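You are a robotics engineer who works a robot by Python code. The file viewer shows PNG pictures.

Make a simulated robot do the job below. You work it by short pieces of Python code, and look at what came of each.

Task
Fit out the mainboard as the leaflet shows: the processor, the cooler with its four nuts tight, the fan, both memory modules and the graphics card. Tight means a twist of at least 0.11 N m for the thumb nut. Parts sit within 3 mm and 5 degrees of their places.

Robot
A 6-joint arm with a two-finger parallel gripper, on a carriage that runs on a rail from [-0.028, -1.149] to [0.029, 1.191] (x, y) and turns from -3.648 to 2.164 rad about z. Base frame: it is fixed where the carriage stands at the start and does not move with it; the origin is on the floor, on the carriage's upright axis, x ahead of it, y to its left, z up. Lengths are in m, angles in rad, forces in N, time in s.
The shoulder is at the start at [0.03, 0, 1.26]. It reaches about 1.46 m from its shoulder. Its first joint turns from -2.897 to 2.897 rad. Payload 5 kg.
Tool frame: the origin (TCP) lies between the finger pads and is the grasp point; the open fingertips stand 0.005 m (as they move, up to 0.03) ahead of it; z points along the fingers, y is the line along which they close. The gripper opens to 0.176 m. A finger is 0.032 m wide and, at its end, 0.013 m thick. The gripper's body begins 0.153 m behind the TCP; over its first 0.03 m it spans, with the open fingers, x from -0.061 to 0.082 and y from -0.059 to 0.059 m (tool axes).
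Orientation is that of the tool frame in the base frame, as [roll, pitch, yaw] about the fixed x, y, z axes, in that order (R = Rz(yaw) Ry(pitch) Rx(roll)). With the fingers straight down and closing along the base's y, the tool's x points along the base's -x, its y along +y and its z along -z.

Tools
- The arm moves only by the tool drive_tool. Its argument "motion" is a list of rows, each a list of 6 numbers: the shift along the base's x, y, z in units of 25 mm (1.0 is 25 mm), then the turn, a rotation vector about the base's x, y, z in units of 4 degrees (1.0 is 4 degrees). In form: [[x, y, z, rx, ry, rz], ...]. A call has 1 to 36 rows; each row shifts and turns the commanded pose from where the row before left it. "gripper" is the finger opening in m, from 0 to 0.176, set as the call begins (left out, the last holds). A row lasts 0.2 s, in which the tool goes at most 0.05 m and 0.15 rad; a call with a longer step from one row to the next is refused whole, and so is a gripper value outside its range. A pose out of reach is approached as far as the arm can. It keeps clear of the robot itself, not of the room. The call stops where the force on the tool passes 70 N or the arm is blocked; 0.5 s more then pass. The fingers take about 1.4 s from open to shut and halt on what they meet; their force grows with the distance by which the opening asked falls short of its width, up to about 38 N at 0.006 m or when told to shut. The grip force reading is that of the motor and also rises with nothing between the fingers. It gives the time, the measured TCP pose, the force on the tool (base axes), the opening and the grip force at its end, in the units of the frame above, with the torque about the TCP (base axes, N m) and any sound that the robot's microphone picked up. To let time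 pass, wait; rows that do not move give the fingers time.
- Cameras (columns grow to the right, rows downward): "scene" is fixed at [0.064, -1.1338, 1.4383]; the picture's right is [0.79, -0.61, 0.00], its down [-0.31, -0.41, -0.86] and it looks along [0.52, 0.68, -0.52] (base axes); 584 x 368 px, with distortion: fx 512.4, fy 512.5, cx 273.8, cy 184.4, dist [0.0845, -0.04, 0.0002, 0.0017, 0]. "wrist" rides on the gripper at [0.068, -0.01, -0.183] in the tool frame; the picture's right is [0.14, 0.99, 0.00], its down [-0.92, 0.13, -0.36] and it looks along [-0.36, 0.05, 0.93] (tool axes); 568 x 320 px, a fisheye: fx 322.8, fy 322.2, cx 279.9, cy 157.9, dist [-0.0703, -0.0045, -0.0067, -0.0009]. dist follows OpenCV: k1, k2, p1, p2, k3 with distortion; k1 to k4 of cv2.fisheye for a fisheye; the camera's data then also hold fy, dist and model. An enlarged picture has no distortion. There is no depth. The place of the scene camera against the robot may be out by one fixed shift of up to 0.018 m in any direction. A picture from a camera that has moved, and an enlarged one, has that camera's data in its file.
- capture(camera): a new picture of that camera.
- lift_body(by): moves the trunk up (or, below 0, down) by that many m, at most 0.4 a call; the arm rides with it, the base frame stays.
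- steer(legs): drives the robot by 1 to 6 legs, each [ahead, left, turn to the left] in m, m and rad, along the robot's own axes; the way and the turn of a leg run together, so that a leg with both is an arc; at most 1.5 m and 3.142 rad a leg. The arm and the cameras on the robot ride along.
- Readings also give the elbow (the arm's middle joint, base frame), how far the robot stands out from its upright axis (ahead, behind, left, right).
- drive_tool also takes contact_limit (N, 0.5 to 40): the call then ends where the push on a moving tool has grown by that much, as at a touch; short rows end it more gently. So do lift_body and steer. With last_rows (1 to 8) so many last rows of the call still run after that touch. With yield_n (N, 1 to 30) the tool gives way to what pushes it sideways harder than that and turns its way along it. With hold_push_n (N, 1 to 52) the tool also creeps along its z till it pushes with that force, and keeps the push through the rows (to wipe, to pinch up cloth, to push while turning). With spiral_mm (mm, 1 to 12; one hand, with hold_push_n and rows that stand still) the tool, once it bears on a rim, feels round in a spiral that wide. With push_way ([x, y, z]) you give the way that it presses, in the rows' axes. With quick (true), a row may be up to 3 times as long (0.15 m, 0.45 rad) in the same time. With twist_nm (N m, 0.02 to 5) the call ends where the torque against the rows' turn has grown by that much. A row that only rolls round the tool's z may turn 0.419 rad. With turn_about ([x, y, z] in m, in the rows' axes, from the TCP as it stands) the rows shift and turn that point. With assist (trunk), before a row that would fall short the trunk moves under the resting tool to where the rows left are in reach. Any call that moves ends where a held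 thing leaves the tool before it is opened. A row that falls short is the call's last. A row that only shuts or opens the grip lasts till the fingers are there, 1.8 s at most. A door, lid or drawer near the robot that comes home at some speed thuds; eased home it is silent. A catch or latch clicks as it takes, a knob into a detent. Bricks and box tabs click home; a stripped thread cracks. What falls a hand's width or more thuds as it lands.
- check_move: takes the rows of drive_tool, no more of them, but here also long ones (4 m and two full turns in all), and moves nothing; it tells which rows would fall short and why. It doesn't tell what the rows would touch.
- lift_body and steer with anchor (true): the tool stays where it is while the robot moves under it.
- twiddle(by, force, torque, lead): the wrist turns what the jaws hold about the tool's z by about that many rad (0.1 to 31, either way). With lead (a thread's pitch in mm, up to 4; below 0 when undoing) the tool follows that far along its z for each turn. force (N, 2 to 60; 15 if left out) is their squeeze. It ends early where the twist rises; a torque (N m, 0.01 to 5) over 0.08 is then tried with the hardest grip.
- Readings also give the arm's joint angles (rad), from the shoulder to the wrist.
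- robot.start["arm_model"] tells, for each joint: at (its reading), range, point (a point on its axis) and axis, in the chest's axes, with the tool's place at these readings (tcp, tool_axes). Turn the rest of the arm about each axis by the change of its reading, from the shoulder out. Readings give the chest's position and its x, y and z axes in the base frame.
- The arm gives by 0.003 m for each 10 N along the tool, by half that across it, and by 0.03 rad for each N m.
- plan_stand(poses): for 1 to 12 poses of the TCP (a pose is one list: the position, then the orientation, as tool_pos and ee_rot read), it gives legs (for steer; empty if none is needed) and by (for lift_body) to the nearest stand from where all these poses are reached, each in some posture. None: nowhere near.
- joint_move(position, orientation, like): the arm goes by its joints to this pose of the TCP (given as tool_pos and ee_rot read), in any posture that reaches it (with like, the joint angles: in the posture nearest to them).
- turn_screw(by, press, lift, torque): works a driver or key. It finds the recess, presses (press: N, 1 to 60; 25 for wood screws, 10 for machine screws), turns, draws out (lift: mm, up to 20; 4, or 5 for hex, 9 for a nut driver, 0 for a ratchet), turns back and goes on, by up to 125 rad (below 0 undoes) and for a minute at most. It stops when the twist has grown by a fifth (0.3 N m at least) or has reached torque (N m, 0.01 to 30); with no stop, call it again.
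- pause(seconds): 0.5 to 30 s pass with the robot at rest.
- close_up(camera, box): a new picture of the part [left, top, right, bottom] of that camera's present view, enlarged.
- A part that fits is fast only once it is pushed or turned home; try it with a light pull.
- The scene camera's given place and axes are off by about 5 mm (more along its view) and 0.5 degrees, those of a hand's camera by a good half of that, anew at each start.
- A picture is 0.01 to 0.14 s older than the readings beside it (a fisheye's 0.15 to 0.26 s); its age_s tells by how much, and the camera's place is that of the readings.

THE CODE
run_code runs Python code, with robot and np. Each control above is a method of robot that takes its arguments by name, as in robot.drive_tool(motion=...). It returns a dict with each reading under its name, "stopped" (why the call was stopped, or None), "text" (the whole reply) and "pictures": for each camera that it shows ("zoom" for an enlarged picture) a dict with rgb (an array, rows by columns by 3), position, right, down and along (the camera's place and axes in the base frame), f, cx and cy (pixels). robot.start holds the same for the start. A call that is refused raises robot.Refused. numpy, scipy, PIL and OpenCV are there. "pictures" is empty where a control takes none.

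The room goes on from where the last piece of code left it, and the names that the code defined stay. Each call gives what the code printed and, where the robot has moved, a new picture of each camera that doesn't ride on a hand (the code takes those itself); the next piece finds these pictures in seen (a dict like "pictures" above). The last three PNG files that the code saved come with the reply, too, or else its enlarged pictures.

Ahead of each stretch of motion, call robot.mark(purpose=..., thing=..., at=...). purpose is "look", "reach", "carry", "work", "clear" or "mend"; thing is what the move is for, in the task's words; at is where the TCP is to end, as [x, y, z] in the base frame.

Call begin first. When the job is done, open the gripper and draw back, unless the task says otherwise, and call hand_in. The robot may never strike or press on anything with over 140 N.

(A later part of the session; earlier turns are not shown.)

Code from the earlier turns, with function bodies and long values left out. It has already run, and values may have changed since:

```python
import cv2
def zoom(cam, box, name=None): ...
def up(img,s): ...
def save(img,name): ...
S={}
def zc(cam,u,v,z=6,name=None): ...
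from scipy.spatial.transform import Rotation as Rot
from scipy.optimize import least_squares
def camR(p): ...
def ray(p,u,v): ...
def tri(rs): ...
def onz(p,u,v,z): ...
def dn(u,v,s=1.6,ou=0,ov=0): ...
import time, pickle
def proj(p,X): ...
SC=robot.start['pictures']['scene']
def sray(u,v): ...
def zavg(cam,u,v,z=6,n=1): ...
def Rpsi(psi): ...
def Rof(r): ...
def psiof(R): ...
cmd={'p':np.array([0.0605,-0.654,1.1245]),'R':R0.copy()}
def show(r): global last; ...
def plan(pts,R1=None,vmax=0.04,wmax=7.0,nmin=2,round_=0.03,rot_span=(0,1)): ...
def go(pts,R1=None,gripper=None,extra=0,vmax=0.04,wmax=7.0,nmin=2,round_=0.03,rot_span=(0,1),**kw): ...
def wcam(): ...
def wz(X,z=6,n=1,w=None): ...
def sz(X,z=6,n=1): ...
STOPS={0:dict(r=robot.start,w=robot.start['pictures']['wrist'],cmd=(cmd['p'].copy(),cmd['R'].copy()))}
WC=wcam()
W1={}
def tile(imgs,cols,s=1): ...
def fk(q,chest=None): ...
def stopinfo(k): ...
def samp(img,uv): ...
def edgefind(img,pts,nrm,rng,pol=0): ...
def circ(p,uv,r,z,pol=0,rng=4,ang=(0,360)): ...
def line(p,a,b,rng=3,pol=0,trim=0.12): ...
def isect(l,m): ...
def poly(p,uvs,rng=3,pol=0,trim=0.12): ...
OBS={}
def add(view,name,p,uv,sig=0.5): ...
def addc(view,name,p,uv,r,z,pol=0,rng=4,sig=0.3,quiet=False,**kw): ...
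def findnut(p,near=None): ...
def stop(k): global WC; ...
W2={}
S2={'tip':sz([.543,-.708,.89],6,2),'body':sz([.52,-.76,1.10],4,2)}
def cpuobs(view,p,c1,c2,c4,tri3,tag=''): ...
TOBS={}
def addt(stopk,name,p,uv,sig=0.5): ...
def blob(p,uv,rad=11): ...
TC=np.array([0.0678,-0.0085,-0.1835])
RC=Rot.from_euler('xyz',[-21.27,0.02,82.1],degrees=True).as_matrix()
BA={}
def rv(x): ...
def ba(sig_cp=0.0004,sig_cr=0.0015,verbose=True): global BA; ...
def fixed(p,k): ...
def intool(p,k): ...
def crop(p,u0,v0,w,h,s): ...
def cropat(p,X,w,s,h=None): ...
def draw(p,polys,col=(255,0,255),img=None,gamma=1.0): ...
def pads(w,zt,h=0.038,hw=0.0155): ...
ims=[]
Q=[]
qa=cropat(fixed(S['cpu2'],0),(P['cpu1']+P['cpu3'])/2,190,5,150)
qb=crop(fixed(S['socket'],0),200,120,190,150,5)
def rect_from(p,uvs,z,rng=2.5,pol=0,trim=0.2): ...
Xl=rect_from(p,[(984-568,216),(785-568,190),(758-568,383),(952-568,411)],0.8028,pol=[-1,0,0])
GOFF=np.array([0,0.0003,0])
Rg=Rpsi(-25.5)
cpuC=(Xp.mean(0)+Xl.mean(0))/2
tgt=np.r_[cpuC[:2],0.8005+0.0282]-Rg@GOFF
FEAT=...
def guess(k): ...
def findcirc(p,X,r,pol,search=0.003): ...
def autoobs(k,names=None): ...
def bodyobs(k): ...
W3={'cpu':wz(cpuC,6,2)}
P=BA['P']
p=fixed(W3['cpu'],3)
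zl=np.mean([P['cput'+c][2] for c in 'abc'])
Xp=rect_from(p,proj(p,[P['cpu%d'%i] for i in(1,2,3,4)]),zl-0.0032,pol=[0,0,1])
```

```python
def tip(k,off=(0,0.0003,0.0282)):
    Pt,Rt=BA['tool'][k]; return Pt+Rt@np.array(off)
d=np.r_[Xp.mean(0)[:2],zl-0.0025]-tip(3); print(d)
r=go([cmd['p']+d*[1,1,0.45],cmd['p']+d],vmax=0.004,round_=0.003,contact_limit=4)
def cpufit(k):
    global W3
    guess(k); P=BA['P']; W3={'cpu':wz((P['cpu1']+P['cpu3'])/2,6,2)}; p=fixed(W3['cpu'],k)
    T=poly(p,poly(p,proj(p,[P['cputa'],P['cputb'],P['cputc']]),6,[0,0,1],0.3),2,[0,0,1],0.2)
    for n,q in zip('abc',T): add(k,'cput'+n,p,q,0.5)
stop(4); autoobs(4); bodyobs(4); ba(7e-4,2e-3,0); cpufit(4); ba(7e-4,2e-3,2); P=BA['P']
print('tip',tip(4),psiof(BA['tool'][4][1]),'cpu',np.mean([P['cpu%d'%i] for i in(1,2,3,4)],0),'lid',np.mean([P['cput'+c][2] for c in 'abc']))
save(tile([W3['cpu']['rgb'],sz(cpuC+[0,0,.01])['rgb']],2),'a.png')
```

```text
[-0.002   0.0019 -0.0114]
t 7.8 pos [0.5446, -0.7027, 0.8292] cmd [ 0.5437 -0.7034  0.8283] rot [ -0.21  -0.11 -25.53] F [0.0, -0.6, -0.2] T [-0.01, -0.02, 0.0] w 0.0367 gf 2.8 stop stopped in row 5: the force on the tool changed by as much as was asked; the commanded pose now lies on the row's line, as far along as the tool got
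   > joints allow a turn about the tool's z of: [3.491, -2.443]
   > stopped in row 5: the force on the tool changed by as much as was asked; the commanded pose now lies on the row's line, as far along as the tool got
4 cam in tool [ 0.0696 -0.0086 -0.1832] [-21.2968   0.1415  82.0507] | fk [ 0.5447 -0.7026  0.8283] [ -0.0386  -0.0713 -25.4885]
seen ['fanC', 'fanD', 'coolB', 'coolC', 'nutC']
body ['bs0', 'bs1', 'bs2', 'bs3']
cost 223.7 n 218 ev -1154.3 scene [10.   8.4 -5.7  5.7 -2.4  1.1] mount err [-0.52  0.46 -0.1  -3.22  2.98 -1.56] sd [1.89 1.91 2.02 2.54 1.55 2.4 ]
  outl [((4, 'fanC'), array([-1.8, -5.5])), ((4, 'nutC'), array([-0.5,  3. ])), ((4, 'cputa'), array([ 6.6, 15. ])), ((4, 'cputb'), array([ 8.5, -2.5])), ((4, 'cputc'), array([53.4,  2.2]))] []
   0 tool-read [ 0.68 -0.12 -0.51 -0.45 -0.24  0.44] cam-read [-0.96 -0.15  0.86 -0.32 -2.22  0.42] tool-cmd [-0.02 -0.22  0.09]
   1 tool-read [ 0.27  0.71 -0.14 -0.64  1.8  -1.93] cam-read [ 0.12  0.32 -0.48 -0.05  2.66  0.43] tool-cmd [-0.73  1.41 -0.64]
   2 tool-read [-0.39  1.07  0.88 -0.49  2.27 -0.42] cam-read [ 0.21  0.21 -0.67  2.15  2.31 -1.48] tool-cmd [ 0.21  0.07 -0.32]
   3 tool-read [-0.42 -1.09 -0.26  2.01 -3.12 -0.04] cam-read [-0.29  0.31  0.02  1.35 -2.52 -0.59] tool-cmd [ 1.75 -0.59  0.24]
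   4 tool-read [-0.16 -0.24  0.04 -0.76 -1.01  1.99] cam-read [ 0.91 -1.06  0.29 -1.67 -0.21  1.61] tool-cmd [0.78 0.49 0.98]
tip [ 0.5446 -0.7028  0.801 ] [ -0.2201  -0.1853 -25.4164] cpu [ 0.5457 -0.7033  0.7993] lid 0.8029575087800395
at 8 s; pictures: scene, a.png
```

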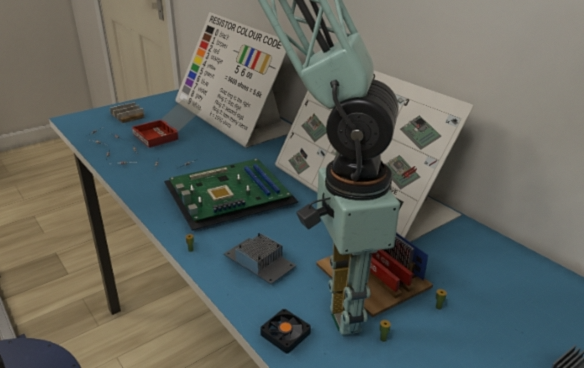

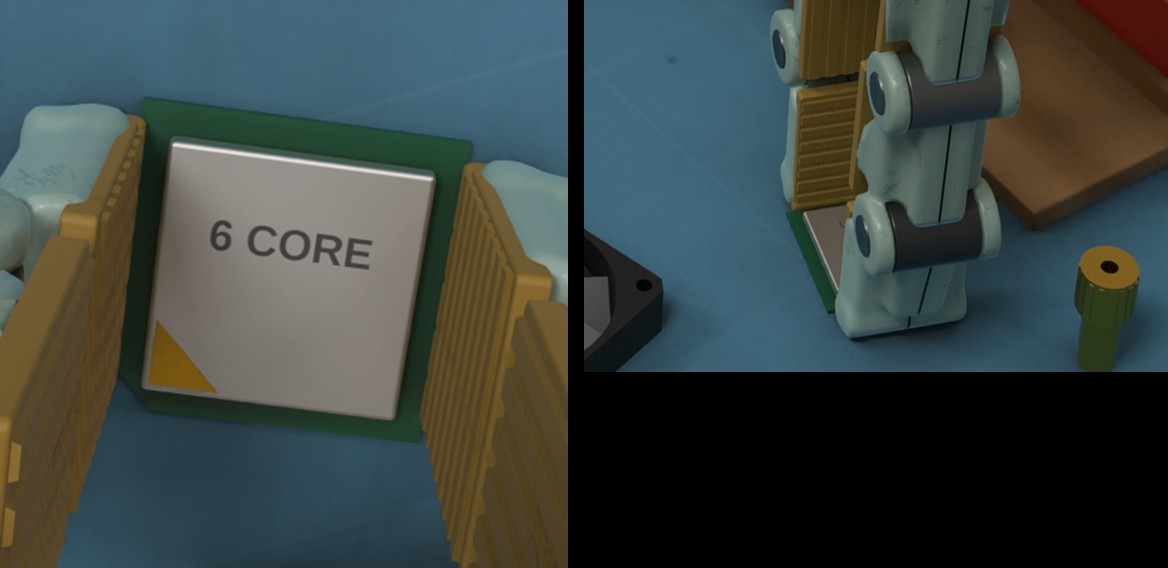

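```python
for n in 'abc': OBS.pop((4,'cput'+n))
ba(7e-4,2e-3,2); P=BA['P']; zl=np.mean([P['cput'+c][2] for c in 'abc'])
print('tip',tip(4),psiof(BA['tool'][4][1]),'cpu',np.mean([P['cpu%d'%i] for i in(1,2,3,4)],0),'lid',zl,'fan top',P['fanC'][2])
def toworld(k,polys):
    Pt,Rt=BA['tool'][k]; return [Pt+np.array(p)@Rt.T for p in polys]
mod=[[P['cpu%d'%i] for i in(1,2,3,4)],[P['cput'+c] for c in 'abc']]
ps=cropat(fixed(sz(cpuC+[0,0,.01],6,3),4),cpuC,220,4); pw=cropat(fixed(W3['cpu'],4),cpuC,440,2)
save(tile([draw(q,toworld(4,pads(.0367,.0282)),(0,255,255),draw(q,mod,gamma=.7)) for q in(pw,ps)],2),'a.png')
print(robot.capture(camera='wrist')['text'])
```

```text
cost 43.3 n 212 ev -974.6 scene [ 9.9  8.3 -5.3  5.7 -2.1  1. ] mount err [-0.44  0.49 -0.08 -3.47  2.88 -1.4 ] sd [1.89 1.92 2.02 2.54 1.55 2.4 ]
  outl [] []
   0 tool-read [ 0.67 -0.11 -0.5  -0.46 -0.17  0.56] cam-read [-0.96 -0.15  0.87 -0.32 -2.16  0.54] tool-cmd [-0.03 -0.21  0.1 ]
   1 tool-read [ 0.26  0.7  -0.15 -0.65  1.78 -1.64] cam-read [ 0.11  0.3  -0.48 -0.06  2.64  0.72] tool-cmd [-0.74  1.4  -0.65]
   2 tool-read [-0.34  1.12  0.84 -0.48  2.12 -0.13] cam-read [ 0.22  0.23 -0.72  2.18  2.16 -1.2 ] tool-cmd [ 0.26  0.12 -0.36]
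   3 tool-read [-0.32 -1.03 -0.34  1.91 -3.22  0.34] cam-read [-0.22  0.37 -0.07  1.26 -2.63 -0.21] tool-cmd [ 1.85 -0.52  0.16]
   4 tool-read [-0.29 -0.35  0.16 -0.67 -0.82  0.9 ] cam-read [ 0.84 -1.11  0.42 -1.58 -0.03  0.51] tool-cmd [0.65 0.38 1.1 ]
tip [ 0.5445 -0.7029  0.8012] [ -0.2201  -0.1734 -25.4788] cpu [ 0.5458 -0.7031  0.7991] lid 0.8026534325294721 fan top 0.8135114825030433
taken
at 8 s; pictures: a.png
```

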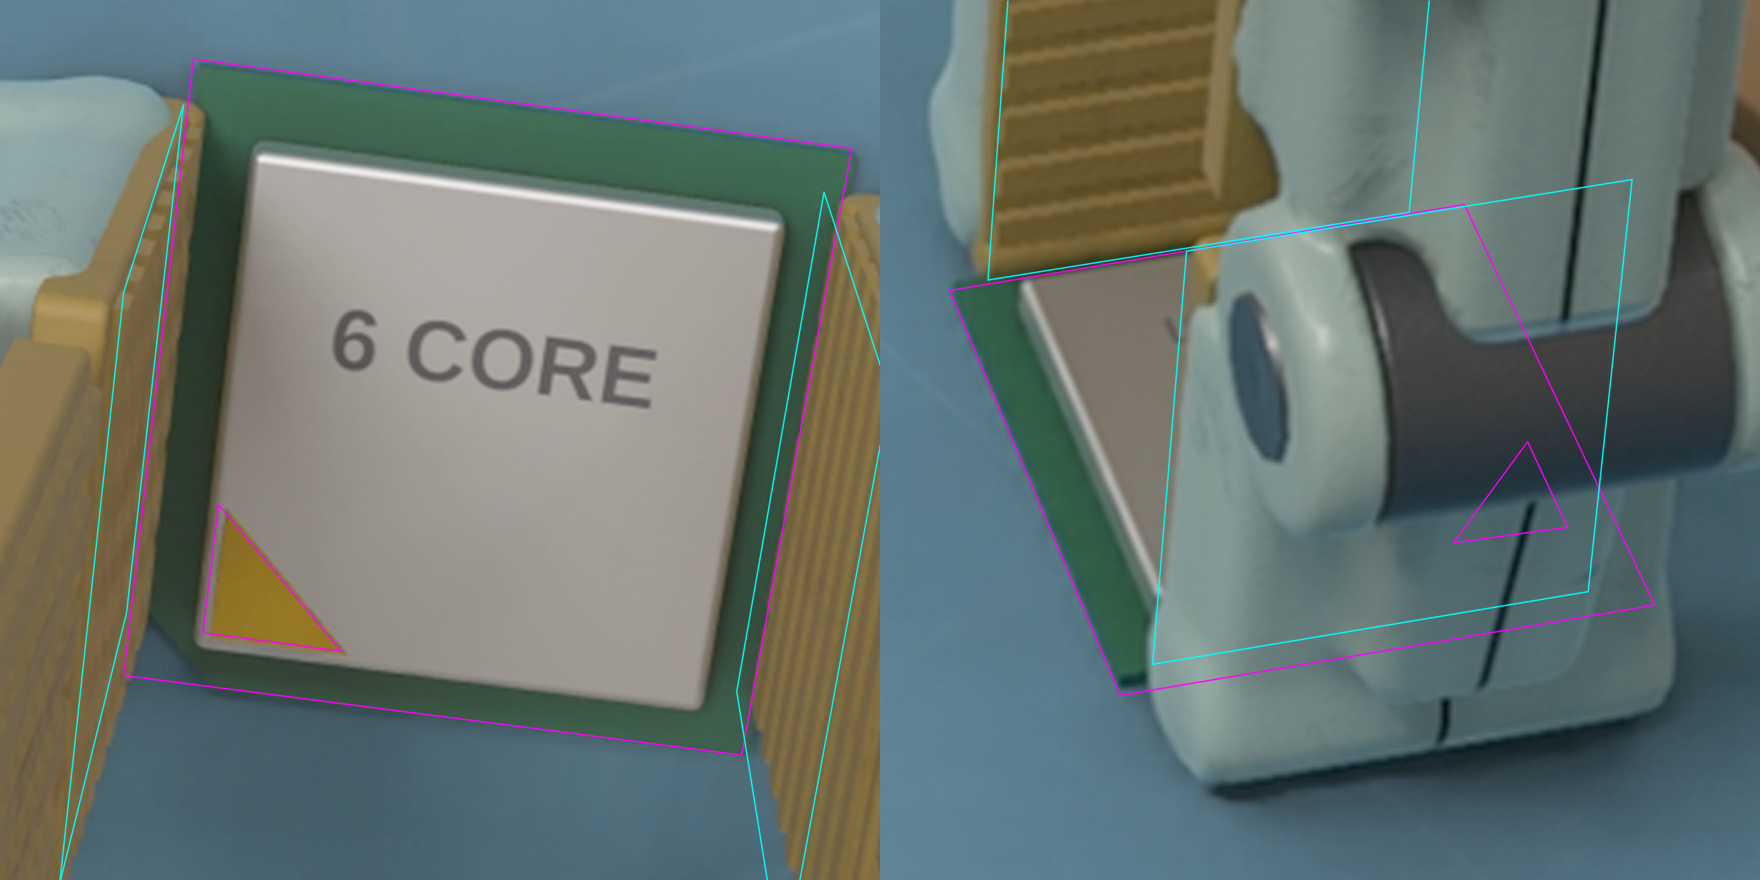

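```python
r=go(cmd['p']+[0.0008,-0.0004,0.0005],gripper=0.040,extra=1)
r=robot.drive_tool(motion=[[0]*6],gripper=0.026); show(r)
stop(5); autoobs(5); bodyobs(5); ba(7e-4,2e-3,2); P=BA['P']
print('tip',tip(5),psiof(BA['tool'][5][1]),'cpu',np.mean([P['cpu%d'%i] for i in(1,2,3,4)],0),'lid',np.mean([P['cput'+c][2] for c in 'abc']))
mod=[[P['cpu%d'%i] for i in(1,2,3,4)],[P['cput'+c] for c in 'abc']]
W5={'cpu':wz(cpuC,6,2)}
ps=cropat(fixed(sz(cpuC+[0,0,.01],6,3),5),cpuC,220,3); pw=cropat(fixed(W5['cpu'],5),cpuC,440,1.5)
save(tile([draw(q,mod,gamma=.7) for q in(pw,ps)],2),'a.png')
```

```text
t 8.6 pos [0.5446, -0.704, 0.8303] cmd [ 0.5445 -0.7038  0.8288] rot [ -0.21  -0.11 -25.53] F [0.7, 0.1, 0.0] T [0.0, -0.02, -0.04] w 0.0404 gf 0.0 stop None
   > joints allow a turn about the tool's z of: [3.491, -2.443]
t 9.6 pos [0.5444, -0.7039, 0.8294] cmd [ 0.5445 -0.7038  0.8288] rot [ -0.09  -0.11 -25.53] F [-0.3, 0.7, 1.7] T [0.07, 0.01, 0.01] w 0.0305 gf 21.9 stop None
   > mean force: [-0.02, 0.29, 1.09]
   > joints allow a turn about the tool's z of: [3.491, -2.443]
5 cam in tool [ 0.0679 -0.0077 -0.1843] [-21.2198   0.1298  81.9805] | fk [ 0.5454 -0.7035  0.8291] [ -0.0386  -0.0713 -25.4885]
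seen ['fanC', 'coolB', 'coolC', 'nutC']
body ['bs0', 'bs1', 'bs2', 'bs3']
cost 47.8 n 228 ev -998.0 scene [ 9.9  8.3 -5.4  6.2 -2.   1. ] mount err [-0.37  0.56 -0.08 -3.55  2.75 -1.22] sd [1.88 1.9  2.01 2.45 1.5  2.36]
  outl [] []
   0 tool-read [ 0.66 -0.19 -0.57 -0.3  -0.19  0.36] cam-read [-0.95 -0.08  0.93 -0.02 -2.02  0.6 ] tool-cmd [-0.04 -0.29  0.03]
   1 tool-read [ 0.19  0.61 -0.22 -0.49  1.91 -1.78] cam-read [ 0.13  0.34 -0.41  0.28  2.89  0.84] tool-cmd [-0.81  1.31 -0.72]
   2 tool-read [-0.47  1.06  0.71 -0.11  2.16 -0.23] cam-read [ 0.19  0.26 -0.71  2.73  2.28 -1.04] tool-cmd [ 0.13  0.06 -0.49]
   3 tool-read [-0.46 -1.05 -0.48  2.35 -3.33  0.28] cam-read [-0.29  0.42 -0.09  1.88 -2.65 -0.02] tool-cmd [ 1.71 -0.55  0.02]
   4 tool-read [-0.43 -0.36  0.01 -0.2  -0.89  0.79] cam-read [ 0.78 -1.06  0.41 -0.92 -0.01  0.67] tool-cmd [0.51 0.37 0.94]
   5 tool-read [ 0.54  0.23  0.56 -1.59  0.13  0.61] cam-read [ 0.09 -0.23 -0.12 -2.53 -0.34 -0.74] tool-cmd [0.49 0.16 1.2 ]
tip [ 0.5451 -0.7035  0.8018] [ -0.1769  -0.1472 -25.4952] cpu [ 0.5457 -0.7028  0.7991] lid 0.8026687296803922
at 10 s; pictures: scene, a.png
```

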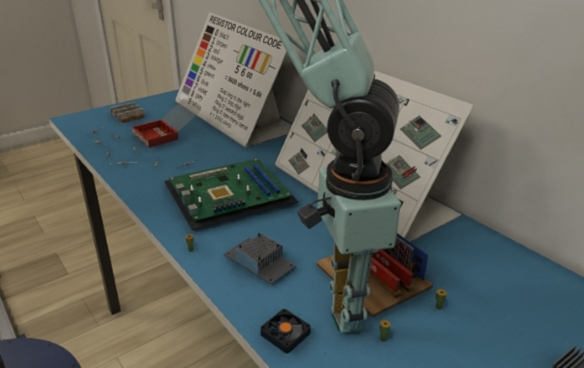

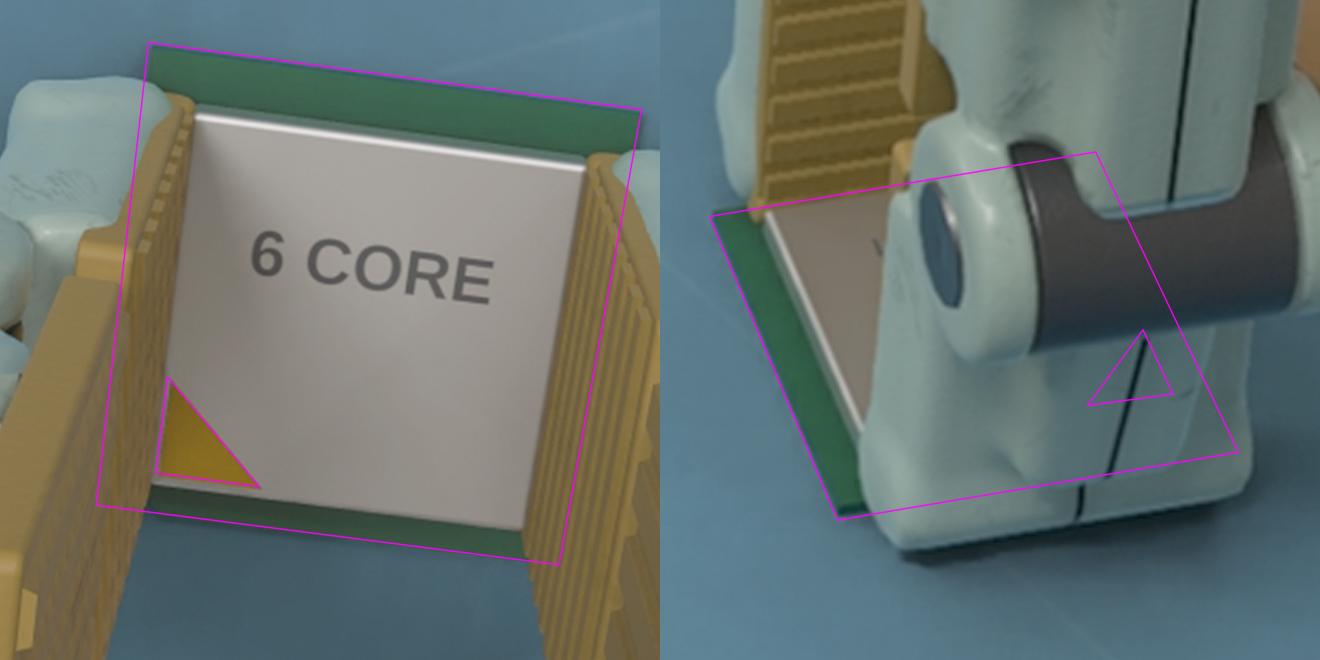

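```python
Pt,Rt=BA['tool'][5]; cpu_in=Rt.T@(np.mean([P['cpu%d'%i] for i in(1,2,3,4)],0)-Pt); print(cpu_in)
bu=(P['screw4']-P['screw1']+P['screw3']-P['screw2']); bv=(P['screw2']-P['screw1']+P['screw3']-P['screw4'])
bang=(np.degrees(np.arctan2(bu[1],bu[0]))+np.degrees(np.arctan2(bv[1],bv[0]))-90)/2; print(bang)
ps=fixed(S['socket'],0); Qs=poly(ps,[((u-950)/5+200,v/5+120) for u,v in[(1024,254),(1594,117),(1812,407),(1228,548)]],1.5,[-1,0,0])
for i,q in enumerate(Qs): add('S','so%d'%i,ps,q,0.5)
pw=fixed(W1['b1'],1); Qw=poly(pw,[(1419-1136,914-568),(1384-1136,991-568),(1308-1136,986-568),(1338-1136,909-568)],2,[-1,0,0])
for i,q in enumerate(Qw): add(1,'so%d'%i,pw,q,0.5)
So=np.array([tri([ray(ps,*a),ray(pw,*b)])[0] for a,b in zip(Qs,Qw)]); print(So,So.mean(0))
Rp=Rpsi(bang-90); place=So.mean(0)+[0,0,-0.001]-Rp@cpu_in; print(place)
robot.mark(purpose='carry',thing='processor',at=place.tolist())
r=go([np.r_[cmd['p'][:2],0.94],np.r_[place[:2],0.94],np.r_[place[:2],0.905]],Rp,vmax=0.03,round_=0.06,rot_span=(0.12,0.9))
stop(6)
for n in [k for k in OBS if k[1] in('cpu1','cpu2','cpu3','cpu4')]: pass
autoobs(6); bodyobs(6)
save(up(WC['rgb'],2),'a.png')
```

```text
[-0.0003  0.0012  0.0308]
-11.886046596071694
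[[ 0.5581 -0.239   0.8265]
 [ 0.6043 -0.2494  0.8269]
 [ 0.5945 -0.2946  0.8268]
 [ 0.5485 -0.284   0.8262]] [ 0.5764 -0.2668  0.8266]
[ 0.5753 -0.2663  0.8564]
t 14.2 pos [0.5744, -0.2659, 0.9073] cmd [ 0.5753 -0.2663  0.905 ] rot [  -0.09    0.   -101.96] F [0.3, -0.4, -1.2] T [-0.01, 0.01, 0.02] w 0.0305 gf 22.1 stop None
   > joints allow a turn about the tool's z of: [1.745, -4.363]
6 cam in tool [ 0.0688 -0.0089 -0.1825] [-21.1633  -0.0356  81.9711] | fk [ 0.5746 -0.2651  0.9057] [  -0.1823    0.1156 -101.8007]
seen ['coolA']
body []
at 14 s; pictures: scene, a.png
```

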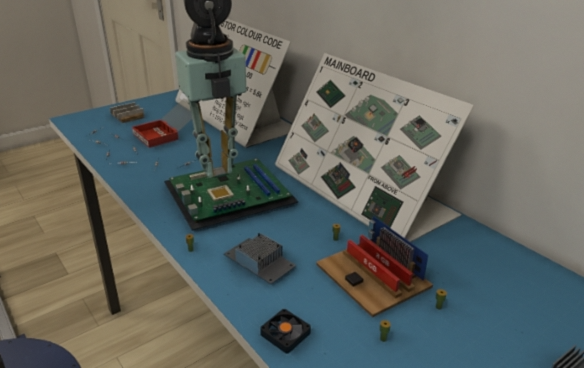

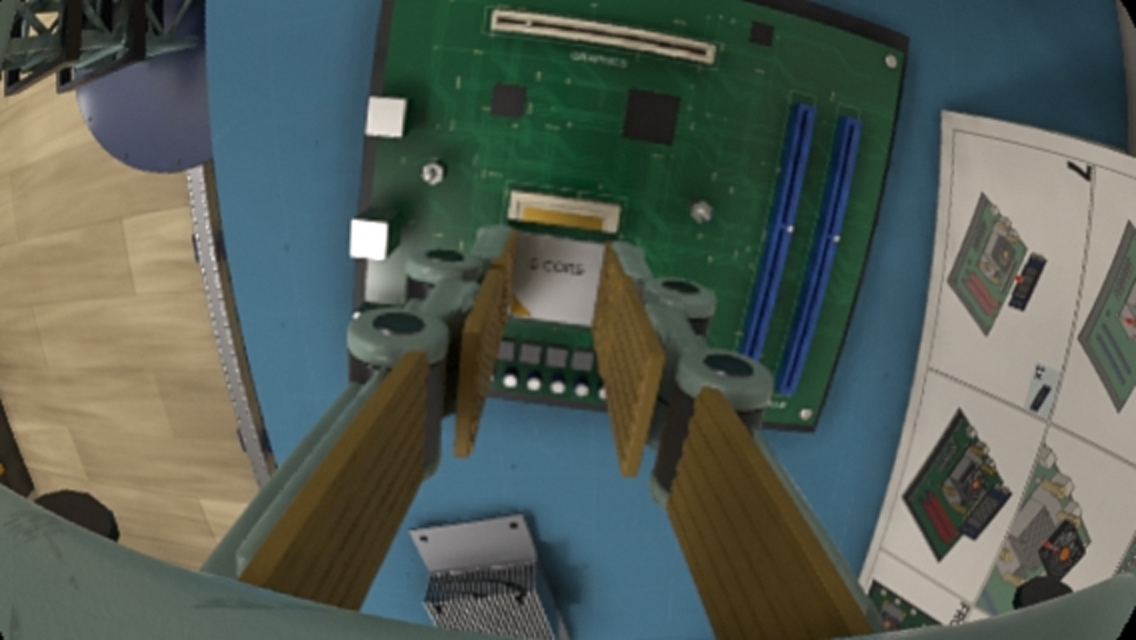

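```python
def mosaic(cam='wrist',z=5,box=(0,0,568,300)):
    W,H=(568,320) if cam=='wrist' else (584,368); s=W/z*0.85; sv=s if cam=='wrist' else H/z*0.85; out=[]
    nu=max(1,int(np.ceil((box[2]-box[0])/s)));nv=max(1,int(np.ceil((box[3]-box[1])/sv)))
    for j in range(nv):
        for i in range(nu):
            try: out.append(zavg(cam,box[0]+(i+.5)*(box[2]-box[0])/nu,box[1]+(j+.5)*(box[3]-box[1])/nv,z))
            except robot.Refused as e: pass
    return out
def ortho(pics,k,origin,ang,size,res,z=None):
    """level view: u to the right, v up; origin is the centre"""
    a=np.radians(ang); U=np.array([np.cos(a),np.sin(a),0]);V=np.array([-np.sin(a),np.cos(a),0]); w,h=int(round(size[0]/res)),int(round(size[1]/res))
    gu,gv=np.meshgrid((np.arange(w)-(w-1)/2)*res,-(np.arange(h)-(h-1)/2)*res); X=np.array(origin,float)+gu.reshape(-1,1)*U+gv.reshape(-1,1)*V
    acc=np.zeros((h,w,3),np.float32);ws=np.zeros((h,w),np.float32)
    for p in pics:
        q=fixed(p,k); uv=proj(q,X).reshape(h,w,2).astype(np.float32);H,W=p['rgb'].shape[:2]
        wt=np.clip(np.minimum(np.minimum(uv[...,0],W-1-uv[...,0]),np.minimum(uv[...,1],H-1-uv[...,1]))-1,0,40)
        if wt.max()<=0: continue
        acc+=cv2.remap(p['rgb'].astype(np.float32),uv[...,0],uv[...,1],cv2.INTER_CUBIC)*wt[...,None];ws+=wt
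    im=np.clip(acc/np.maximum(ws,1e-6)[...,None],0,255).astype(np.uint8)
    D=100.; return dict(rgb=im,position=np.array(origin)+[0,0,D],right=U,down=-V,along=np.array([0,0,-1.]),f=D/res,cx=(w-1)/2,cy=(h-1)/2,mask=ws>0,cam='ortho')
M6=mosaic('wrist',6,(170,0,460,220)); MS=[S['socket'],S['ram'],S['gfx']]
W6={'cool':zavg('wrist',240,290,6,2),'cpu':zavg('wrist',280,130,6,2)}
S6={'cpu':sz(cmd['p']-[0,0,0.045],6,3)}
bc=np.mean([P['screw%d'%i] for i in(1,2,3,4)],0); print(bc)
zb=So[:,2].mean()-0.006
o1=ortho(M6,6,np.r_[bc[:2],zb],bang,(0.24,0.21),0.00027); o2=ortho(MS,0,np.r_[bc[:2],zb],bang,(0.24,0.21),0.00027)
save(tile([draw(o1,[],gamma=.7),draw(o2,[],gamma=.7)],2),'a.png')
```

```text
[ 0.6121 -0.2482  0.8217]
at 14 s; pictures: a.png
```

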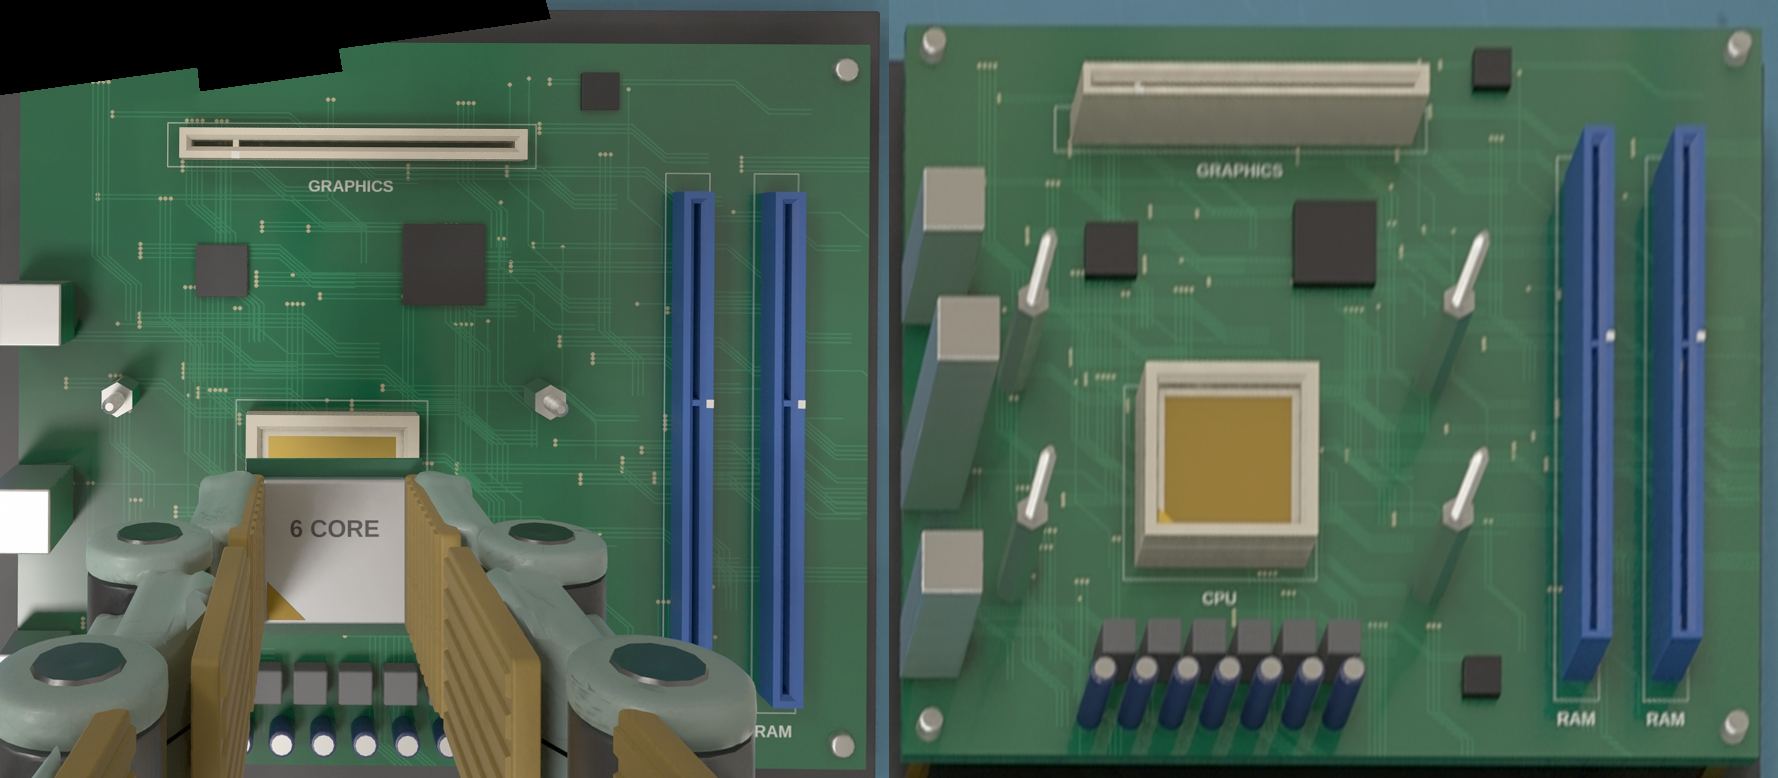

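```python
TPL={}
RES=0.00012
def prep(o,ch=None):
    g=o['rgb'].astype(np.float32); g=np.log(g[...,0]+12) if ch is None else np.log(g[...,ch]+12)
    return cv2.GaussianBlur(g,(0,0),2.0)
def addX(view,name,X,sig):
    Pc,Rc=BA['cam'][view]; c=Rc.T@(X-Pc); OBS[(view,name)]=(c[:2]/c[2],sig)
def mktpl(name,pics,k,X,size,ang=None,ch=None):
    ang=bang if ang is None else ang
    o=ortho(pics,k,X,ang,(size[0]+20*RES,size[1]+20*RES),RES); TPL[name]=dict(t=prep(o,ch)[10:-10,10:-10],X=np.array(X),ang=ang,ch=ch); addX('S' if pics[0]['cam']=='scene' else k,name,X,0.3/1800)
def matchtpl(pics,k,names=None,search=0.002,thr=0.8,shift=0,verbose=False):
    view='S' if pics[0]['cam']=='scene' else k; got={}
    for n in names or TPL:
        T=TPL[n]; X=BA['P'].get(n,T['X'])+shift; m=int(search/RES); h,w=T['t'].shape
        o=ortho(pics,k,X,T['ang'],((w+2*m)*RES,(h+2*m)*RES),RES)
        if o['mask'][m:-m,m:-m].mean()<0.999: continue
        c=cv2.matchTemplate(prep(o,T['ch']),T['t'],cv2.TM_CCOEFF_NORMED); j,i=np.unravel_index(c.argmax(),c.shape)
        if c[j,i]<thr or not(0<i<2*m and 0<j<2*m): continue
        di=0.5*(c[j,i-1]-c[j,i+1])/(c[j,i-1]-2*c[j,i]+c[j,i+1]); dj=0.5*(c[j-1,i]-c[j+1,i])/(c[j-1,i]-2*c[j,i]+c[j+1,i])
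        d=(i+di-m)*RES*o['right']+(j+dj-m)*RES*o['down']; got[n]=(d,c[j,i]); addX(view,n,X+d,0.4/np.mean([p['f'] for p in pics]))
    print(view,'matched',{n:(np.round(d[:2]*1e3,1).tolist(),round(float(s),2)) for n,(d,s) in got.items()} if verbose else list(got)); return got
w6=fixed(WC,6)
def from_o(o,u,v,z,camp):
    X=onz(o,u,v,o['position'][2]-100); d=X-camp; return camp+d*(z-camp[2])/d[2]
spec={'GRA':(351,186,0,26,7),'p1':(165,198,0,7,4),'p2':(295,304,0,8,4),'p3':(217,390,0,8,4),'p4':(466,103,0,8,4),'p5':(606,154,0,7,4),'p6':(330,100,0,6,4),'p7':(464,324,0,8,4),'p8':(135,500,0,7,4),'p9':(741,164,0,4,7),
'p10':(140,250,0,4,7),'p11':(593,358,0,4,7),'p12':(580,479,0,4,6),'p13':(622,466,0,5,8),'p14':(262,227,0,4,6),'p15':(308,228,0,4,6),'p16':(139,322,0,4,8),'p17':(183,372,0,4,7),
'c1':(168,164,0,4,6),'c2':(668,176,0,5,6),'c3':(756,176,0,5,6),'c4':(238,403,0,4,4),'RAM2':(775,732,0,11,6),'key1':(710,404,8,3.5,5),'key2':(802,404,8,3.5,5)}
for n,(u,v,dz,a,b) in spec.items(): mktpl(n,M6,6,from_o(o1,u,v,zb+dz/1e3,w6['position']),(a/1e3,b/1e3))
def best(pics,k,X):
    qs=[fixed(p,k) for p in pics]; return min(qs,key=lambda q:np.abs((proj(q,X)[0]-np.array(q['rgb'].shape[1::-1])/2)/np.array(q['rgb'].shape[1::-1])).max())
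for n,(u,v) in dict(screw3=(847,70),screw4=(843,746)).items():
    X=from_o(o1,u,v,zb+.001,w6['position']); addX(6,n,X,2/1500)
g=matchtpl(MS,0,['GRA','RAM2'],0.008,0.6,verbose=True); sh=np.mean([d for d,s in g.values()],0)
g=matchtpl(MS,0,None,0.002,0.75,sh,verbose=True)
g=matchtpl([W1['b2']],1,['GRA','RAM2'],0.008,0.6,verbose=True); sh=np.mean([d for d,s in g.values()],0)
g=matchtpl([W1['b2']],1,None,0.002,0.75,sh,verbose=True)
t=time.time(); ba(7e-4,2e-3,2); P=BA['P']; print(time.time()-t)
print({n:round(P[n][2],4) for n in P})
```

```text
S matched {'GRA': ([0.9, 4.1], 0.91), 'RAM2': ([1.6, 2.9], 0.89)}
S matched {'GRA': ([-0.4, 0.6], 0.91), 'p1': ([-0.9, 0.6], 0.9), 'p2': ([-0.5, 0.3], 0.91), 'p3': ([-0.7, 0.2], 0.9), 'p5': ([0.1, 0.7], 0.88), 'p7': ([-0.1, 0.3], 0.88), 'p9': ([0.3, 0.7], 0.93), 'p10': ([-1.0, 0.5], 0.96), 'p11': ([0.1, 0.2], 0.95), 'p13': ([0.2, 0.0], 0.95), 'p14': ([-0.6, 0.5], 0.95), 'p15': ([-0.5, 0.5], 0.94), 'p17': ([-0.9, 0.2], 0.95), 'c1': ([-0.9, 0.7], 0.91), 'c2': ([0.2, 0.7], 0.82), 'c3': ([0.4, 0.7], 0.85), 'c4': ([-0.7, 0.1], 0.92), 'RAM2': ([0.4, -0.6], 0.89), 'key1': ([0.5, 0.4], 0.94), 'key2': ([0.6, 0.4], 0.95)}
1 matched {'GRA': ([0.6, 3.7], 0.92), 'RAM2': ([1.4, 2.8], 0.92)}
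1 matched {'GRA': ([-0.4, 0.5], 0.92), 'p1': ([-0.9, 0.4], 0.94), 'p2': ([-0.5, 0.2], 0.94), 'p3': ([-0.7, -0.0], 0.94), 'p5': ([0.1, 0.6], 0.92), 'p7': ([-0.1, 0.2], 0.91), 'p9': ([0.4, 0.7], 0.92), 'p10': ([-0.9, 0.3], 0.95), 'p11': ([0.2, 0.2], 0.92), 'p12': ([0.1, -0.1], 0.94), 'p13': ([0.2, -0.0], 0.93), 'p14': ([-0.6, 0.4], 0.95), 'p15': ([-0.5, 0.4], 0.95), 'p17': ([-0.8, 0.1], 0.94), 'c1': ([-0.8, 0.5], 0.92), 'c2': ([0.1, 0.7], 0.79), 'c3': ([0.3, 0.7], 0.8), 'c4': ([-0.7, -0.0], 0.92), 'RAM2': ([0.4, -0.5], 0.92), 'key1': ([0.4, 0.3], 0.93), 'key2': ([0.6, 0.3], 0.94)}
cost 82.0 n 374 ev -1761.1 scene [10.9  8.2 -4.7  2.7 -1.5  3.5] mount err [-0.01 -0.92 -0.04 -0.44  2.   -3.54] sd [0.74 0.63 2.01 1.35 1.23 1.47]
  outl [((1, 'so0'), array([-0.5,  7. ])), ((1, 'so3'), array([-0.4,  7.1]))] []
   0 tool-read [ 0.54 -0.16 -0.71 -0.39  0.93  0.29] cam-read [-0.99 -0.1   0.69 -0.56 -0.73  0.83] tool-cmd [-0.16 -0.26 -0.11]
   1 tool-read [ 0.34  0.92 -0.44 -0.19  2.29 -2.15] cam-read [ 0.22  0.58 -0.77  0.19  3.55  0.78] tool-cmd [-0.66  1.62 -0.94]
   2 tool-read [-0.37  1.15  0.67 -0.07  2.01 -0.56] cam-read [ 0.13  0.35 -0.93  2.44  2.47 -1.07] tool-cmd [ 0.23  0.15 -0.53]
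   3 tool-read [-0.4  -1.17 -0.43  2.45 -3.5   0.04] cam-read [-0.39  0.28 -0.21  1.65 -2.48  0.04] tool-cmd [ 1.77 -0.67  0.07]
   4 tool-read [-0.37 -0.53  0.07 -0.1  -1.08  0.58] cam-read [ 0.66 -1.25  0.29 -1.15  0.14  0.75] tool-cmd [0.57 0.2  1.  ]
   5 tool-read [ 0.6   0.07  0.62 -1.5  -0.06  0.4 ] cam-read [-0.03 -0.41 -0.24 -2.76 -0.18 -0.66] tool-cmd [0.54 0.   1.26]
   6 tool-read [-0.09  0.39  0.22 -0.88  0.92  1.44] cam-read [ 0.11 -0.16  1.17 -2.47 -0.7   0.23] tool-cmd [-0.95  0.74  2.52]
0.5997962951660156
{'GRA': np.float64(0.8195), 'RAM2': np.float64(0.82), 'c1': np.float64(0.8194), 'c2': np.float64(0.8196), 'c3': np.float64(0.8196), 'c4': np.float64(0.8197), 'coolA': np.float64(0.805), 'coolB': np.float64(0.8054), 'coolC': np.float64(0.8053), 'cpu1': np.float64(0.7994), 'cpu2': np.float64(0.7989), 'cpu3': np.float64(0.7991), 'cpu4': np.float64(0.8001), 'cputa': np.float64(0.8032), 'cputb': np.float64(0.8029), 'cputc': np.float64(0.8027), 'fanA': np.float64(0.8137), 'fanB': np.float64(0.8138), 'fanC': np.float64(0.8137), 'fanD': np.float64(0.8136), 'fanO': np.float64(0.8133), 'key1': np.float64(0.8279), 'key2': np.float64(0.8279), 'nutA': np.float64(0.8332), 'nutB': np.float64(0.832), 'nutC': np.float64(0.8322), 'nutD': np.float64(0.8331), 'p1': np.float64(0.8194), 'p10': np.float64(0.8195), 'p11': np.float64(0.8197), 'p12': np.float64(0.8198), 'p13': np.float64(0.8198), 'p14': np.float64(0.8195), 'p15': np.float64(0.8195), 'p17': np.float64(0.8196), 'p2': np.float64(0.8196), 'p3': np.float64(0.8197), 'p5': np.float64(0.8195), 'p7': np.float64(0.8196), 'p9': np.float64(0.8196), 'screw1': np.float64(0.8207), 'screw2': np.float64(0.8202), 'screw3': np.float64(0.8214), 'screw4': np.float64(0.8216), 'so0': np.float64(0.8231), 'so1': np.float64(0.8252), 'so2':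 np.float64(0.8253), 'so3': np.float64(0.8235)}
at 14 s; pictures: none, as the robot has not moved
```

```python
for i in range(4): OBS.pop((1,'so%d'%i)); OBS.pop(('S','so%d'%i))
LEVEL=[['nutA','nutB','nutC','nutD'],['fanA','fanB','fanC','fanD'],['coolA','coolB','coolC'],[n for n in spec if not n.startswith('key')]]
def ba(sig_cp=7e-4,sig_cr=2e-3,verbose=1):
    global BA
    from collections import Counter
    cnt=Counter(n for v,n in OBS)
    sk=sorted(STOPS); names=sorted(n for n in cnt if cnt[n]>=2); tn=sorted({n for s,n,c in TOBS})
    si={k:18+6*i for i,k in enumerate(sk)}; o=18+6*len(sk); pi={n:o+3*i for i,n in enumerate(names)}; o0=o; o+=3*len(names); ti={n:o+3*i for i,n in enumerate(tn)}; N=o+3*len(tn)
    x0=np.zeros(N); Rs=camR(SC); Rw=np.array([camR(STOPS[k]['w']) for k in sk]); Pw=np.array([STOPS[k]['w']['position'] for k in sk])
    Rt0=np.array([Rof(STOPS[k]['r']) for k in sk]); Pt0=np.array([STOPS[k]['r']['tool_pos'] for k in sk]); ix={k:i for i,k in enumerate(sk)}
    x0[:18]=BA['x'][:18]
    for k in sk:
        if k in BA['tool']: x0[si[k]:si[k]+6]=np.r_[BA['tool'][k][0]-Pt0[ix[k]],Rot.from_matrix(BA['tool'][k][1]@Rt0[ix[k]].T).as_rotvec()]
    for n in names:
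        if n in BA['P']: x0[pi[n]:pi[n]+3]=BA['P'][n]; continue
        if n in TPL: x0[pi[n]:pi[n]+3]=TPL[n]['X']; continue
        rs=[]
        for (v,nn),(xy,s) in OBS.items():
            if nn==n: Pp,R=BA['cam'][v]; d=R@np.r_[xy,1]; rs.append((Pp,d/np.linalg.norm(d)))
        x0[pi[n]:pi[n]+3]=tri(rs)[0]
    for n in tn: x0[ti[n]:ti[n]+3]=BA['T'].get(n,[0,0,0.02])
    T0=x0[o0:].copy()
    ob=[(k,v) for k,v in OBS.items() if k[1] in pi]
    ov=np.array([len(sk) if k[0]=='S' else ix[k[0]] for k,v in ob]); op=np.array([pi[k[1]] for k,v in ob]); oxy=np.array([v[0] for k,v in ob]); osg=np.array([v[1] for k,v in ob])
    tb=list(TOBS.items()); tv=np.array([ix[k[0]] for k,v in tb]); tc=np.array([len(sk) if k[2]=='scene' else ix[k[0]] for k,v in tb]); tp=np.array([ti[k[1]] for k,v in tb]); txy=np.array([v[0] for k,v in tb]); tsg=np.array([v[1] for k,v in tb])
    lv=[np.array([pi[n]+2 for n in g if n in pi],int) for g in LEVEL]; lv=[l for l in lv if len(l)>1]
    def unpack(x):
        d=x[18:18+6*len(sk)].reshape(-1,6); Pt=Pt0+d[:,:3]; Rt=Rot.from_rotvec(d[:,3:]).as_matrix()@Rt0
        Pc=np.vstack([Pt+Rt@(TC+x[6:9]),SC['position']+x[:3]]); Rc=np.concatenate([Rt@rv(x[9:12])@RC,(rv(x[3:6])@Rs)[None]]); return d,Pt,Rt,Pc,Rc
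    def res(x,parts=False):
        d,Pt,Rt,Pc,Rc=unpack(x)
        X=x[op[:,None]+np.arange(3)]; c=np.einsum('nji,nj->ni',Rc[ov],X-Pc[ov]); r1=(c[:,:2]/c[:,2:]-oxy)/osg[:,None]
        X=Pt[tv]+np.einsum('nij,nj->ni',Rt[tv],x[tp[:,None]+np.arange(3)]); c=np.einsum('nji,nj->ni',Rc[tc],X-Pc[tc]); r2=(c[:,:2]/c[:,2:]-txy)/tsg[:,None]
        e1=Pt+Rt@(TC+x[12:15])-Pw; e2=Rot.from_matrix(Rt@rv(x[15:18])@RC@Rw.transpose(0,2,1)).as_rotvec()
        if parts: return r1,r2,e1,e2
        rob=lambda r:(r*np.sqrt(2/(np.sqrt(1+r*r/4)+1))).ravel()
        return np.concatenate([rob(r1),rob(r2),e1.ravel()/sig_cp,e2.ravel()/sig_cr,d[:,:3].ravel()/0.0007,d[:,3:].ravel()/0.002,x[:3]/0.012,x[3:6]/0.008,(x[6:9]-x[12:15])/[0.002,0.002,0.0005],(x[9:12]-x[15:18])/0.004,(x[o0:]-T0)/0.05]+[(x[l]-x[l].mean())/0.0001 for l in lv])
    f=least_squares(res,x0,x_scale=1e-3,max_nfev=15,ftol=1e-5); x=f.x
    d,Pt,Rt,Pc,Rc=unpack(x); r1,r2,e1,e2=res(x,True)
    BA=dict(P={n:x[pi[n]:pi[n]+3] for n in names},T={n:x[ti[n]:ti[n]+3] for n in tn},cam={**{k:(Pc[ix[k]],Rc[ix[k]]) for k in sk},'S':(Pc[-1],Rc[-1])},tool={k:(Pt[ix[k]],Rt[ix[k]]) for k in sk},
       mount=(TC+x[6:9],rv(x[9:12])@RC),stated=(TC+x[12:15],rv(x[15:18])@RC),x=x,cost=f.cost,out=[k for (k,v),r in zip(ob,r1) if np.abs(r).max()>4],tout=[k for (k,v),r in zip(tb,r2) if np.abs(r).max()>4])
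    if verbose:
        print('cost %.1f n %d'%(f.cost,2*(len(ob)+len(tb))),'scene',np.round(x[:6]*1e3,1),'mount',np.round(x[6:12]*1e3,2),'outl',[(k,np.round(r,1).tolist()) for (k,v),r in zip(ob+tb,np.vstack([r1,r2])) if np.abs(r).max()>3])
        k=sk[-1]; print('  ',k,'tool',Pt[-1],np.round(psiof(Rt[-1]),2),'tool-read',np.round(d[ix[k]]*1e3,1),'tool-cmd',np.round((Pt[ix[k]]-STOPS[k]['cmd'][0])*1e3,2))
def fit():
    global P
    ba()
    if BA['out'] or BA['tout']:
        for k in BA['out']: OBS.pop(k)
        for k in BA['tout']: TOBS.pop(k)
        ba()
    P=BA['P']
fit()
zb=np.mean([P[n][2] for n in LEVEL[3] if n in P]); print('board z',zb,'nut',P['nutA'][2],'fan',P['fanA'][2])
# socket rim: far edge corners from both cameras
ps=fixed(S['socket'],0); X0=np.array([onz(ps,*q,zb+.0057) for q in Qs]); pw=best(M6,6,X0[:2].mean(0))
a,b=proj(pw,X0[:2]); e0=proj(pw,X0[0]+(X0[3]-X0[0])*.24)[0]; e1=proj(pw,X0[1]+(X0[2]-X0[1])*.24)[0]
L=line(pw,a,b,4,[-1,0,0]);La=line(pw,e0,a,4,[-1,0,0]);Lb=line(pw,b,e1,4,[-1,0,0])
for i,q in enumerate((isect(L,La),isect(L,Lb))): print(tri([ray(ps,*Qs[i]),ray(pw,*q)]))
print(X0,X0.mean(0))
# held processor in the tool frame
pw=intool(W6['cpu'],6); ps6=intool(S6['cpu'],6)
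Pt,Rt=BA['tool'][5]; tri_in=np.array([Rt.T@(P['cput'+c]-Pt) for c in 'abc']); pcb_in=np.array([Rt.T@(P['cpu%d'%i]-Pt) for i in(1,2,3,4)]); print(pcb_in.mean(0),tri_in.mean(0))
ims=[draw(cropat(pw,pcb_in.mean(0),440,2),[tri_in,pcb_in],gamma=.7),draw(cropat(ps6,pcb_in.mean(0),176,5),[tri_in,pcb_in],gamma=.7)]
save(tile(ims,2),'a.png')
```

```text
cost 61.8 n 358 scene [10.5  7.4 -5.7  5.2 -1.   2.4] mount [ 0.25 -1.26 -0.01 -3.17  3.59 -3.47] outl []
   6 tool [ 0.5743 -0.2655  0.9082] [  -0.15   -0.04 -101.88] tool-read [-0.1  0.4  0.9 -0.5  1.2  1.4] tool-cmd [-0.97  0.74  3.17]
board z 0.8205147290180861 nut 0.8325808160510683 fan 0.8135302135200077
(array([ 0.557 , -0.2416,  0.826 ]), [np.float64(0.00014080068259892978), np.float64(0.0001408006825987239)])
(array([ 0.6021, -0.2513,  0.826 ]), [np.float64(0.00018200748380020913), np.float64(0.00018200748380028866)])
[[ 0.557  -0.2419  0.8262]
 [ 0.6022 -0.2516  0.8262]
 [ 0.5925 -0.2968  0.8262]
 [ 0.5473 -0.2871  0.8262]] [ 0.5747 -0.2694  0.8262]
[ 0.0004 -0.0008  0.0308] [-0.0112 -0.0124  0.0273]
at 14 s; pictures: a.png
```

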